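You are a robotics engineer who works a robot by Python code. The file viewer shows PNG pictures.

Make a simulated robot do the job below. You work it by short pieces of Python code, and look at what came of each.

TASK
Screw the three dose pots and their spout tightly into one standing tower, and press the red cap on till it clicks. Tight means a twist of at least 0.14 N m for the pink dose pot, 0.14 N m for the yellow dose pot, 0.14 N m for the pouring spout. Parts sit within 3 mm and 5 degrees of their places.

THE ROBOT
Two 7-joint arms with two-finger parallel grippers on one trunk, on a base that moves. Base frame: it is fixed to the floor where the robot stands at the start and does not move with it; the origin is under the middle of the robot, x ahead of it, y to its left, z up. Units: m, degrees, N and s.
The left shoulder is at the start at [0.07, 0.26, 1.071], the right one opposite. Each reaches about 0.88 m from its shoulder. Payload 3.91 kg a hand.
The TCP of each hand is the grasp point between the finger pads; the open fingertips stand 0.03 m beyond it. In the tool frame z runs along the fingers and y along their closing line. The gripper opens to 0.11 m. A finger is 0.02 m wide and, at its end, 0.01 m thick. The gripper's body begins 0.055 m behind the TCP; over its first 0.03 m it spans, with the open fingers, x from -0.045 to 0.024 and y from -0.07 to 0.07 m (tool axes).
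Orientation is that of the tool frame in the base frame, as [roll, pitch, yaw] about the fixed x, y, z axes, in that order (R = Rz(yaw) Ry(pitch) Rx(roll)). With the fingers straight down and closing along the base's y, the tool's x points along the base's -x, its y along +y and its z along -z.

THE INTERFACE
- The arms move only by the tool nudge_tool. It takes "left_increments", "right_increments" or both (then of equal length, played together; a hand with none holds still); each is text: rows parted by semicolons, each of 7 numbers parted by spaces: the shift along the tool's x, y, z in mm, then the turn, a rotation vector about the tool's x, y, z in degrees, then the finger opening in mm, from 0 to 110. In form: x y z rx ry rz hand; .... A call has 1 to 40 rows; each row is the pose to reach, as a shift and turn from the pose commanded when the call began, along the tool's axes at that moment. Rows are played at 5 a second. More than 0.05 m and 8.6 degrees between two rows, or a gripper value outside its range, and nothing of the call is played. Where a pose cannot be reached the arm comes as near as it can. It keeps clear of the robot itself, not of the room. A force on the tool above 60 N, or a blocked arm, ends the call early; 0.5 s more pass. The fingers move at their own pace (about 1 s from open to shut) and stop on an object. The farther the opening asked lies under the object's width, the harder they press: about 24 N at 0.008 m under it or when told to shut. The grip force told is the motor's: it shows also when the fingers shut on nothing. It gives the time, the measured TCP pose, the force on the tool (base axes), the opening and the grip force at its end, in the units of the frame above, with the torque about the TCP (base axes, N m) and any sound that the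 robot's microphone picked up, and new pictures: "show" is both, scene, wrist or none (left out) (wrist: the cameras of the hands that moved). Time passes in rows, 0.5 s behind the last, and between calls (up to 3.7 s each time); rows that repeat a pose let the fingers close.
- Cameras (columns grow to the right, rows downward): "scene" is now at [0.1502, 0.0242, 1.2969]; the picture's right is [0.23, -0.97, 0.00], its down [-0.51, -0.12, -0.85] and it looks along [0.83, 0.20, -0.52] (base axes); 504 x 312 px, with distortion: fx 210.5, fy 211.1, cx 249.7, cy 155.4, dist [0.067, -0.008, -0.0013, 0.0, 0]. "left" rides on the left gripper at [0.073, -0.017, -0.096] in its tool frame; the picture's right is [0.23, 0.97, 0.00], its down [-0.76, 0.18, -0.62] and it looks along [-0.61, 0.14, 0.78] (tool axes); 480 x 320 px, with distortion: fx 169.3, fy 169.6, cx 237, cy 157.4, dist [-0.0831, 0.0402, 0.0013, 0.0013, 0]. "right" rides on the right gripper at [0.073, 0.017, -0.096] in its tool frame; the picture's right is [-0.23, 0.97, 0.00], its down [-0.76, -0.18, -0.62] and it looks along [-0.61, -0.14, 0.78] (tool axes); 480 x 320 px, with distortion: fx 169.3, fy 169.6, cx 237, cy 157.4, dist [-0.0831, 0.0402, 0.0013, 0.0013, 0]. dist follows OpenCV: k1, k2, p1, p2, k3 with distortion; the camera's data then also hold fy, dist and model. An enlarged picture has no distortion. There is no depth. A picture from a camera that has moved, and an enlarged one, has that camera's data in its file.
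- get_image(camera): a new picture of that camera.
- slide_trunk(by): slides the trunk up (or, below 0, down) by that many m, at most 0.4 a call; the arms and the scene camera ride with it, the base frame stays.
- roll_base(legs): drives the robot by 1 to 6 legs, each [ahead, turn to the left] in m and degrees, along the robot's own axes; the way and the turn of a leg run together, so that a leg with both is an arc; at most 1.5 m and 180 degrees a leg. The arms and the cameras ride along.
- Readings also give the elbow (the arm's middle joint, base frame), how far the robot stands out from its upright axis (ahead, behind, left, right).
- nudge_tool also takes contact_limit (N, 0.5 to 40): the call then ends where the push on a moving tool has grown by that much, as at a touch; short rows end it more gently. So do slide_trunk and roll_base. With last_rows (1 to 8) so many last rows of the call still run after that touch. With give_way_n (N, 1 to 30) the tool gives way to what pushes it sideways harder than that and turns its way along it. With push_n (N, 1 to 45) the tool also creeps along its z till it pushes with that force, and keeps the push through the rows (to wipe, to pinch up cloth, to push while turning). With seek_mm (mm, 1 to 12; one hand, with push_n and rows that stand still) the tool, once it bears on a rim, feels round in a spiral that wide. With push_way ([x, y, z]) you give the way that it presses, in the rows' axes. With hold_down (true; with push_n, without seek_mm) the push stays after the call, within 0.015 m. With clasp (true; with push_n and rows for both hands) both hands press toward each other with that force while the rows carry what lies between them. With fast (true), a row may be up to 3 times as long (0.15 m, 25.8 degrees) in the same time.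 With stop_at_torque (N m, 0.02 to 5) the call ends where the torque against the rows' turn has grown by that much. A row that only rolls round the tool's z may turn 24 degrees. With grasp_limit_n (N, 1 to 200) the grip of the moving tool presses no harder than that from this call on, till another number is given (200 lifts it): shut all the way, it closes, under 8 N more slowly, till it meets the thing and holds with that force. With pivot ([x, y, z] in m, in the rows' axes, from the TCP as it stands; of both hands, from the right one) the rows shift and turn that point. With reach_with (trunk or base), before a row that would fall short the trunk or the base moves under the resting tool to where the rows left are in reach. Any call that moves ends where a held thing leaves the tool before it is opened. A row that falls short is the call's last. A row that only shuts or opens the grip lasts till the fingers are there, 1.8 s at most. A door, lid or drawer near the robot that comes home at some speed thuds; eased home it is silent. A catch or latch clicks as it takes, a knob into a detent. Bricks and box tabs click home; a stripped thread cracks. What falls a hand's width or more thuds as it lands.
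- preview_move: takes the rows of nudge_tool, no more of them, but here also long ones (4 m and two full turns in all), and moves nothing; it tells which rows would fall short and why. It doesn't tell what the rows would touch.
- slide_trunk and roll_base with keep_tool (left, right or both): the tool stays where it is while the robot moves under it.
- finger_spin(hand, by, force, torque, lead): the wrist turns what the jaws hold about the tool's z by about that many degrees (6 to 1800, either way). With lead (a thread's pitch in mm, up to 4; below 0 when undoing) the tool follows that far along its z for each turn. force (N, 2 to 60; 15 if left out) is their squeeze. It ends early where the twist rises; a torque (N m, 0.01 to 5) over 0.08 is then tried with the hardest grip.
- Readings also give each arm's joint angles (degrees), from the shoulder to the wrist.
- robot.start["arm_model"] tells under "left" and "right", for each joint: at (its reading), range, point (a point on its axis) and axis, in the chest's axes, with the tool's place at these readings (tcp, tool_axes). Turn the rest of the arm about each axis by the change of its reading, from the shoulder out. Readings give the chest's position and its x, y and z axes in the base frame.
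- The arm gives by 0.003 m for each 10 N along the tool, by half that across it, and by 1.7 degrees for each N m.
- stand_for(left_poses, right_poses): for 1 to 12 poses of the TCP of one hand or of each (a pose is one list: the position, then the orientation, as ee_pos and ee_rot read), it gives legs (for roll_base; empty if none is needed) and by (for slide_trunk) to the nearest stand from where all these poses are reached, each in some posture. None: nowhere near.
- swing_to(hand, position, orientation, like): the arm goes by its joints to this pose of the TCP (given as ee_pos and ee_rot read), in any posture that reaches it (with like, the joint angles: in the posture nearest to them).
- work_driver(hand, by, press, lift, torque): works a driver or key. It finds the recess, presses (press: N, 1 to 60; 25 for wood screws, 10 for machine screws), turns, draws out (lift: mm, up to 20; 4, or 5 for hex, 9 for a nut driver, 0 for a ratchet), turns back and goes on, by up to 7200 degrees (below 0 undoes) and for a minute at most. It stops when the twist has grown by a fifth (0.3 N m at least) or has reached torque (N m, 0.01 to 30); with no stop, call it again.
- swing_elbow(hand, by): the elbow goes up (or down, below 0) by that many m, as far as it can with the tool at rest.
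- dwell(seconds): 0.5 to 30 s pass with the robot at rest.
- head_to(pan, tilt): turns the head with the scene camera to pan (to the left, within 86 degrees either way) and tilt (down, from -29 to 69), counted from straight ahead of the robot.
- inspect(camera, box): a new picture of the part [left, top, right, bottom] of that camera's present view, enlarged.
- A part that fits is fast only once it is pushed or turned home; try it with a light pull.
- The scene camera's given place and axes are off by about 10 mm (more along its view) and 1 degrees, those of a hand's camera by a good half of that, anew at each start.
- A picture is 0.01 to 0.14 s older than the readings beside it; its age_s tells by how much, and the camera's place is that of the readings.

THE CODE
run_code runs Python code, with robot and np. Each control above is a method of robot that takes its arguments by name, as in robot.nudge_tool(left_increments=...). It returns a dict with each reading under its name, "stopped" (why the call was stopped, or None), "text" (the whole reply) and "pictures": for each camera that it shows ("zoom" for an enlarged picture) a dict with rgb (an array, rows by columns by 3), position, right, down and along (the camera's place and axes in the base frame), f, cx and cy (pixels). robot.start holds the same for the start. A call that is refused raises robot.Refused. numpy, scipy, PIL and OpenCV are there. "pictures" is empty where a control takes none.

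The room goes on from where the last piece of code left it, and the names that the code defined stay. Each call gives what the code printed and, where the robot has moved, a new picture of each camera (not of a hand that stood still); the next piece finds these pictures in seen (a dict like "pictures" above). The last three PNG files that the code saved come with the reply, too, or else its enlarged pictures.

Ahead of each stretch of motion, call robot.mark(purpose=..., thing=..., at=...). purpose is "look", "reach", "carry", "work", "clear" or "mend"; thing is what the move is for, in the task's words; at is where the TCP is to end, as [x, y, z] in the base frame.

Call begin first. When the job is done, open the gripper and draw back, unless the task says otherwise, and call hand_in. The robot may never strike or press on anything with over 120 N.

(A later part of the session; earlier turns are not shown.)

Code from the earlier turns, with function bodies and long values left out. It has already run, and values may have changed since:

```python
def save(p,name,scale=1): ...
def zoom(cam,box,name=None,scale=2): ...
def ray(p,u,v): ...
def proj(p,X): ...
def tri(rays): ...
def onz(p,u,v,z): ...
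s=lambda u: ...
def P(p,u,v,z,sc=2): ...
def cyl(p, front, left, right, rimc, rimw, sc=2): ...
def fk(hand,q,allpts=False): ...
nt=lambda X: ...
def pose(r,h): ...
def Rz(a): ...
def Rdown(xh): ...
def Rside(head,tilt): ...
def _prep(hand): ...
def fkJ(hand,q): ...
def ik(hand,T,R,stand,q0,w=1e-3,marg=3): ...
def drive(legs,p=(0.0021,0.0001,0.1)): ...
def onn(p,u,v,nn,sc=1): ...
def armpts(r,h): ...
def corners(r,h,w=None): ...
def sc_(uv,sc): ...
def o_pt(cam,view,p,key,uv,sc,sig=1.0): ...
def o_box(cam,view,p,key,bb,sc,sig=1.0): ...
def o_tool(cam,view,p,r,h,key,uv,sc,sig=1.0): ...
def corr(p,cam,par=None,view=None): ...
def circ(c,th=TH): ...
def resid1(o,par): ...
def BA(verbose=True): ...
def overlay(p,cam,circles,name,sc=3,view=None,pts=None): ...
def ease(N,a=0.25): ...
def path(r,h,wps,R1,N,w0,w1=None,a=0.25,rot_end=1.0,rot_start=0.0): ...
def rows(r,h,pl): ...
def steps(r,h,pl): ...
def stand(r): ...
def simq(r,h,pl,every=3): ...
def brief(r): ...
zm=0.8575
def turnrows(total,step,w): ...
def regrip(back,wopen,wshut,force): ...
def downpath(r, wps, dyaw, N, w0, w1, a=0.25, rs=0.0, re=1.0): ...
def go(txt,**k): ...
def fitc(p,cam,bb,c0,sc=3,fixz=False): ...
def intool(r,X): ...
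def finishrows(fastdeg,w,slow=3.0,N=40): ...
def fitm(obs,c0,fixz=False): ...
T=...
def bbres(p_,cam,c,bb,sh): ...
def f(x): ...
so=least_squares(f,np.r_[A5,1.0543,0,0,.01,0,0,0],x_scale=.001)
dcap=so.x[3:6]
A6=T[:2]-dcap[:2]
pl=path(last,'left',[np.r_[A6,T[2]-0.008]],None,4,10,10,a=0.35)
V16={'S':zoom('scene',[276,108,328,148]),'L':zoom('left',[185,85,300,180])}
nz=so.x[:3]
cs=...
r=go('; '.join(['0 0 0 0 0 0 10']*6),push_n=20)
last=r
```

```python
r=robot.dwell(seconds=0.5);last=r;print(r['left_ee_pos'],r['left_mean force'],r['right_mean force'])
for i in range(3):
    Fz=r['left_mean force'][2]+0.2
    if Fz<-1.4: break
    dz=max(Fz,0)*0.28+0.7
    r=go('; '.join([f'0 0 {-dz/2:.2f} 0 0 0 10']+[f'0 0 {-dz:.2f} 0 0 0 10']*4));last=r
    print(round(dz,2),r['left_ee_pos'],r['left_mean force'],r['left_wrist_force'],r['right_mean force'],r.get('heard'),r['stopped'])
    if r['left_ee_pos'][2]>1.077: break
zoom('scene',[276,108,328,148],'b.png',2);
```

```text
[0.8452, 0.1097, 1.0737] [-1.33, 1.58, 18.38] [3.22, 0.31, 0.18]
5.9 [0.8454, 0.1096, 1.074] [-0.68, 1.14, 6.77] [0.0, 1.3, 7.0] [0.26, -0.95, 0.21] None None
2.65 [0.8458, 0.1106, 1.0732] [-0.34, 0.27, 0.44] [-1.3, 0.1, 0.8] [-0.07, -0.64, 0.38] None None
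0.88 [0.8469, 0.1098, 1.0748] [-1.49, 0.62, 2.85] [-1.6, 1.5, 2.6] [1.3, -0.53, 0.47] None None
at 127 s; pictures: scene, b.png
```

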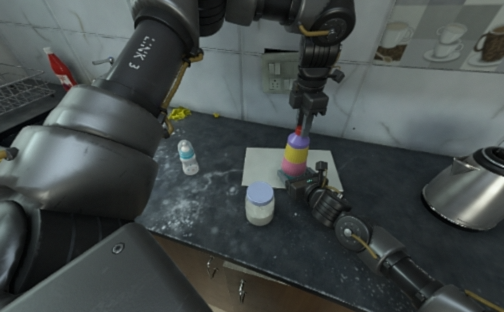

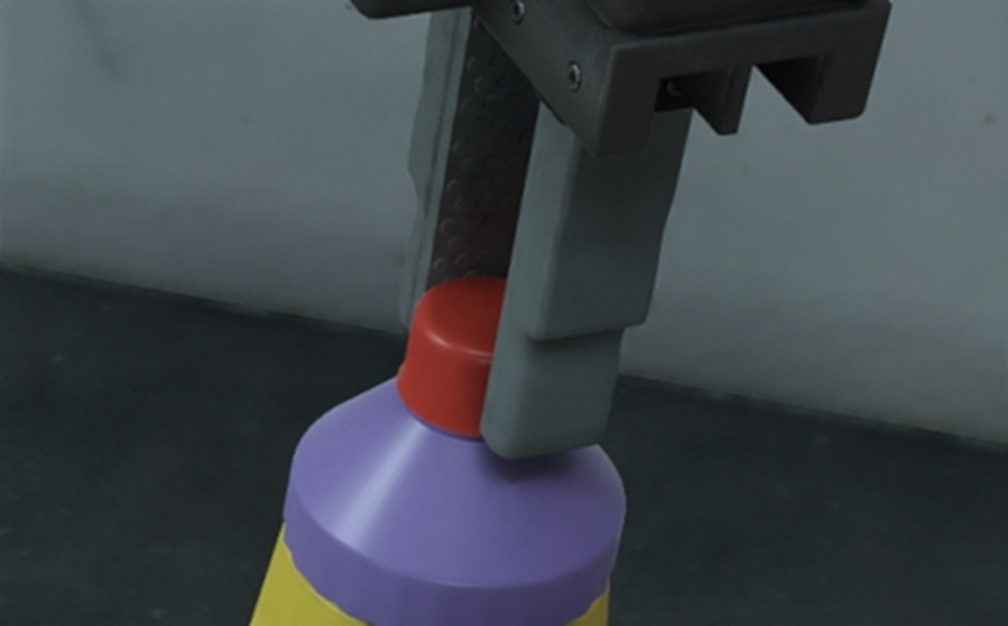

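```python
r=go('; '.join([f'0 0 {-z_:.2f} 0 0 0 10' for z_ in (0.7,1.3,1.8,2.3,2.7,3.0,3.0,3.0,3.0)]),contact_limit=7);last=r
print(r['left_ee_pos'],r.get('left_mean force'),r['left_wrist_force'],r.get('right_mean force'),r['right_ee_pos'],r.get('heard'),r['stopped'])
zoom('scene',[276,108,328,148],'b.png',2);
```

```text
[0.8469, 0.1123, 1.0738] [-0.61, -0.02, -4.01] [-0.1, -0.2, -4.3] [0.61, 0.03, 3.35] [0.8341, 0.1028, 0.8888] None None
at 129 s; pictures: scene, b.png
```

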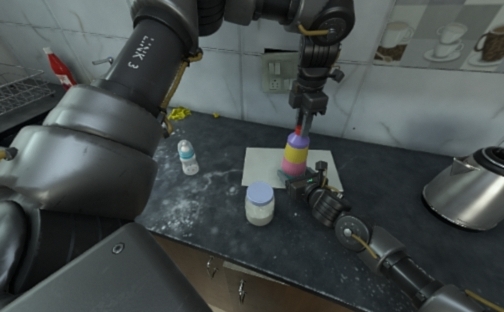

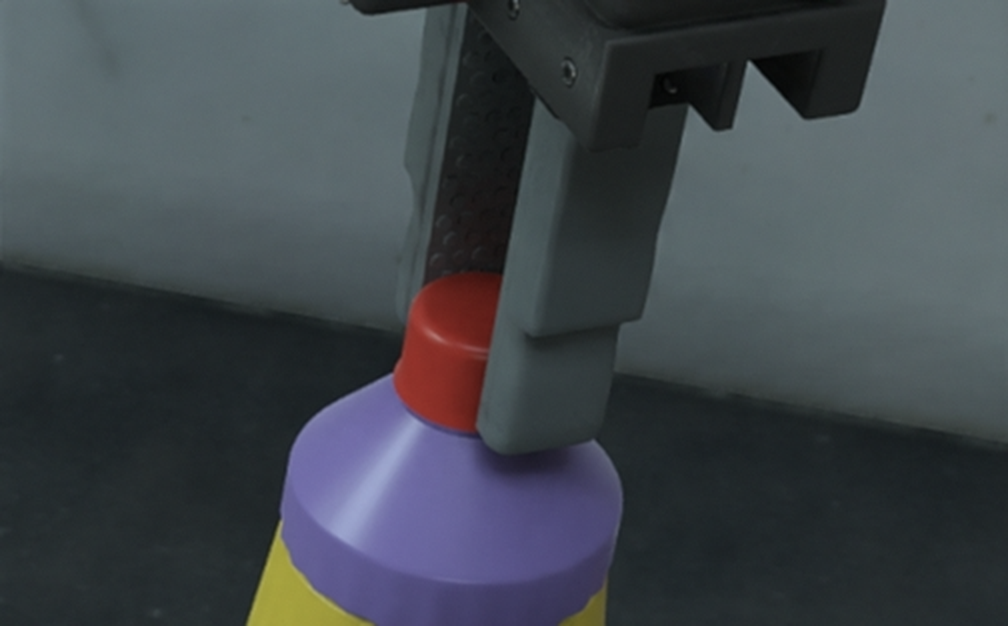

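```python
TL,RL=pose(last,'left');TR,RR=pose(last,'right')
EL=TL-0.16*RL[:,0]*[1,1,0]+[-0.02,0,0.028];ER=TR-0.14*RR[:,2]+[0,0,0.02]
plL=path(last,'left',[TL-0.02*RL[:,0]+[0,0,0.016],EL],None,10,70,70,a=0.35)
plR=path(last,'right',[TR-0.07*RR[:,2],ER],None,10,108,108,a=0.35)
tL='0 0 0 0 0 0 70; 0 0 0 0 0 0 70; '+rows(last,'left',plL);tR='0 0 0 0 0 0 65; 0 0 0 0 0 0 108; '+rows(last,'right',plR)
pv=robot.preview_move(left_increments=tL,right_increments=tR)['text'];print(pv,EL,ER)
if 'every row' in pv:
    robot.mark(purpose="clear",thing="tower of dose pots",at=EL.tolist())
    r=robot.nudge_tool(left_increments=tL,right_increments=tR,show='both');last=r;brief(r)
    zf=zoom('scene',[255,118,340,192]);A7=np.array([0.8432,0.1138])
    overlay(zf,'scene',[np.r_[A7,z_,r_] for z_,r_ in [(zm,.0415),(.8985,.04),(.9525,.035),(1.006,.031),(1.0405,.0147),(1.056,.0134)]],'a.png')
    zoom('right',[120,0,360,160],'b.png',2);zoom('scene',[282,122,318,150],'c.png',2)
```

```text
every row is in reach [0.704  0.2147 1.1018] [ 0.7557 -0.0061  0.9488]
t: 133.2
left_ee_pos: [0.7035, 0.2156, 1.1043]
left_ee_rot: [-179.8, -0.2, -39.9]
left_wrist_force: [-0.1, 0.2, 0.2]
left_ft_torque: [0.01, 0.0, 0.0]
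left_gripper_width: 0.0694
left_grasp_force: 0.0
left_joint angles: [139.2, 52.0, -128.9, 117.8, -78.9, 25.6, -66.0]
left_elbow: [0.5307, 0.3842, 1.3897]
right_ee_pos: [0.7546, -0.009, 0.9488]
right_ee_rot: [180.0, -73.4, 54.0]
right_wrist_force: [-0.2, -0.7, 0.6]
right_ft_torque: [-0.01, 0.0, 0.0]
right_gripper_width: 0.1082
right_grasp_force: 0.0
right_joint angles: [54.9, 9.3, -84.4, 99.9, -2.9, -34.7, -120.5]
right_elbow: [0.5783, -0.4609, 0.9973]
left joints allow a turn about the tool's z of: [100.0, -230.0]
right joints allow a turn about the tool's z of: [170.0, -90.0]
robot x, y, heading: [0.2269, -0.1331, -5.6]
chest position: [0.2287, -0.1322, 1.2115]
stops so far: 1
at 133 s; pictures: scene, right, left, a.png, b.png, c.png
```

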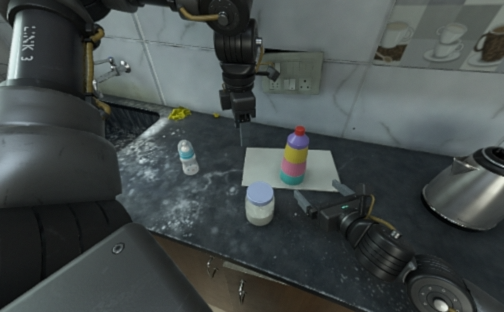

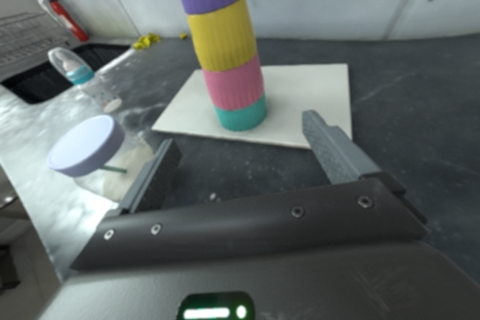

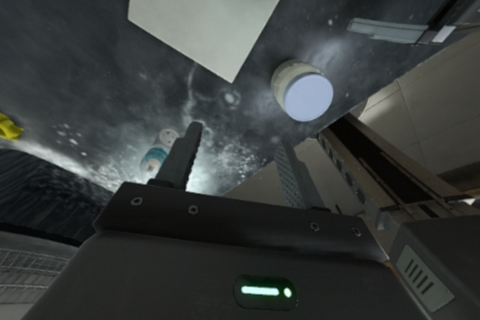

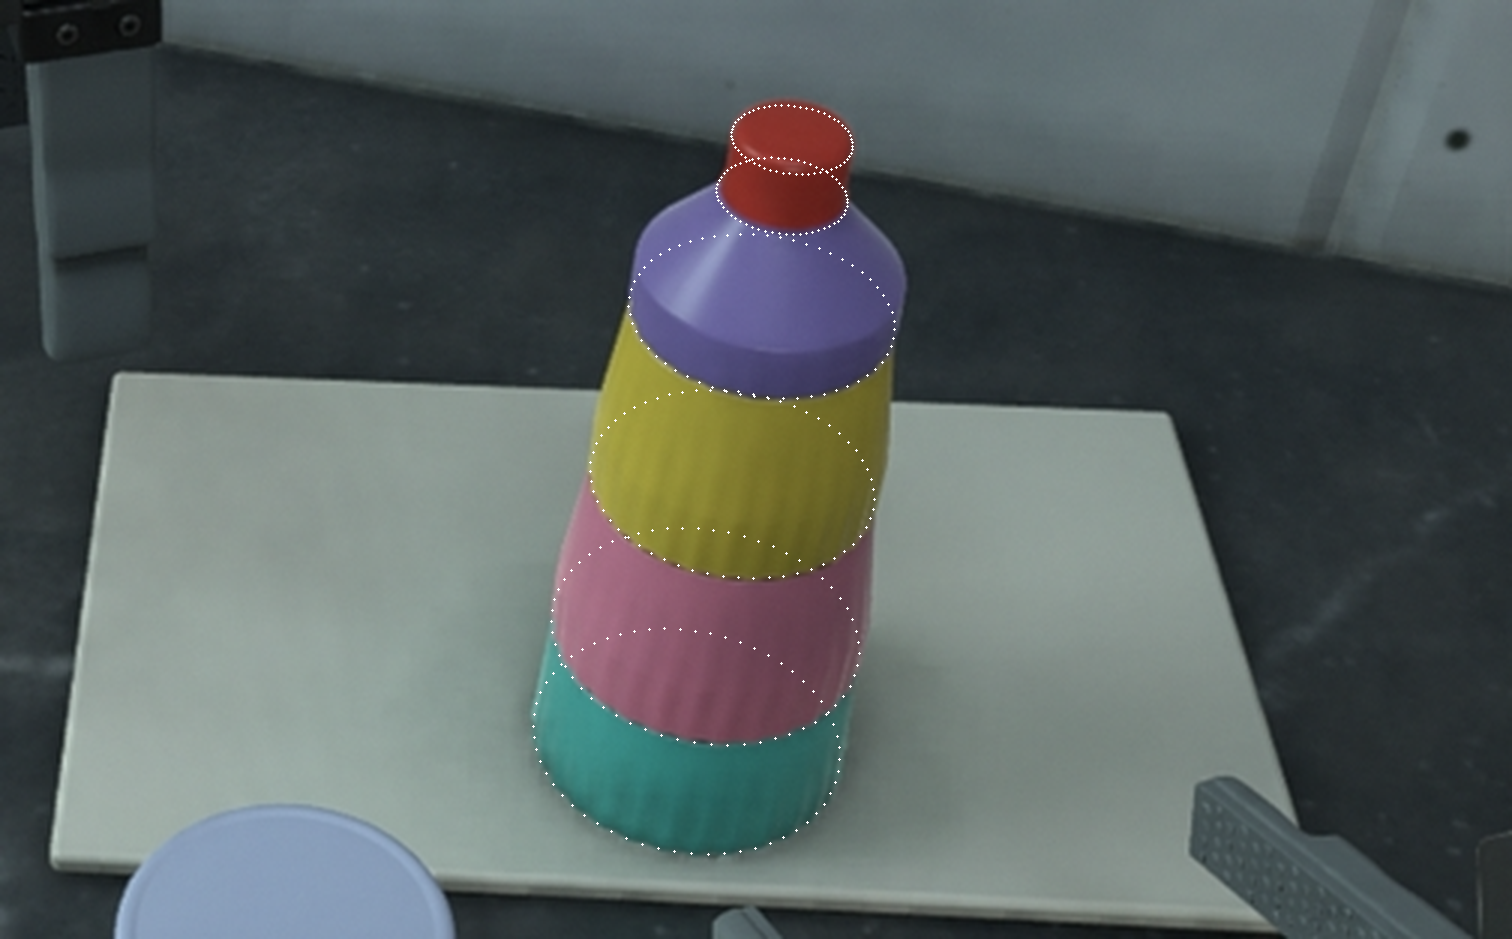

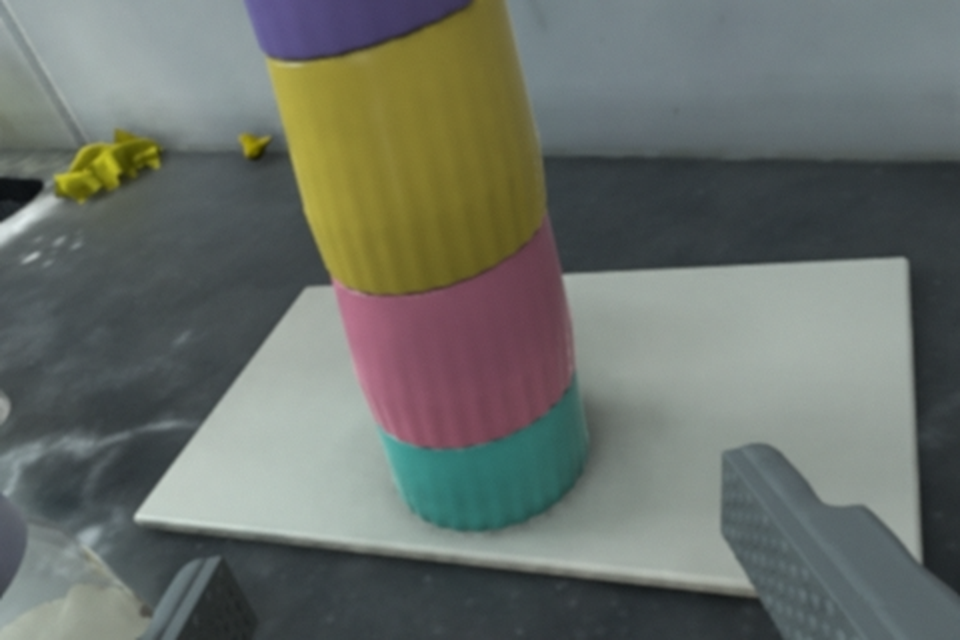

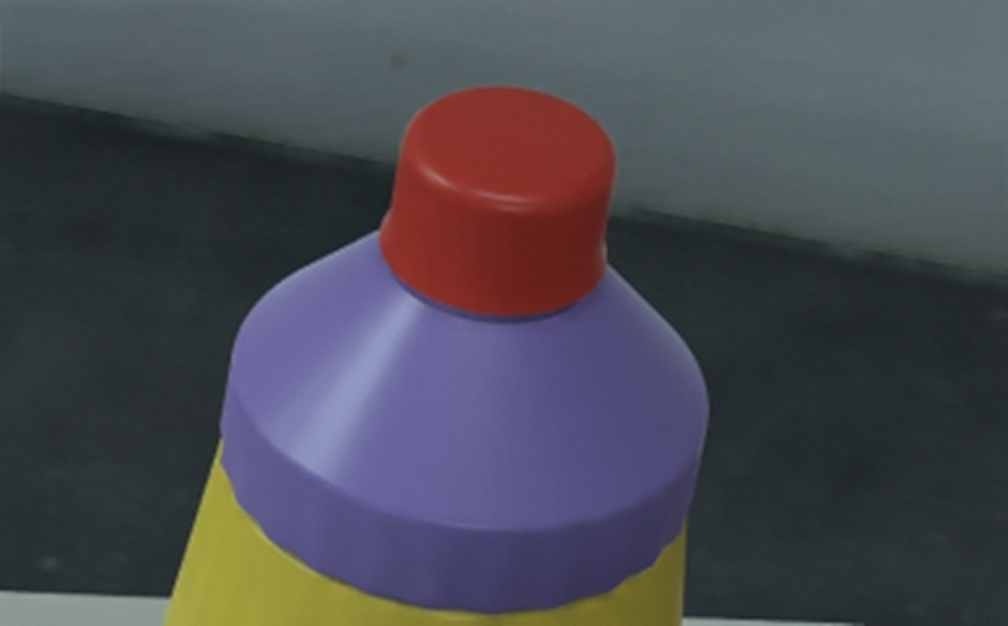

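Request:
hand_in()

```text
Handed in.
```

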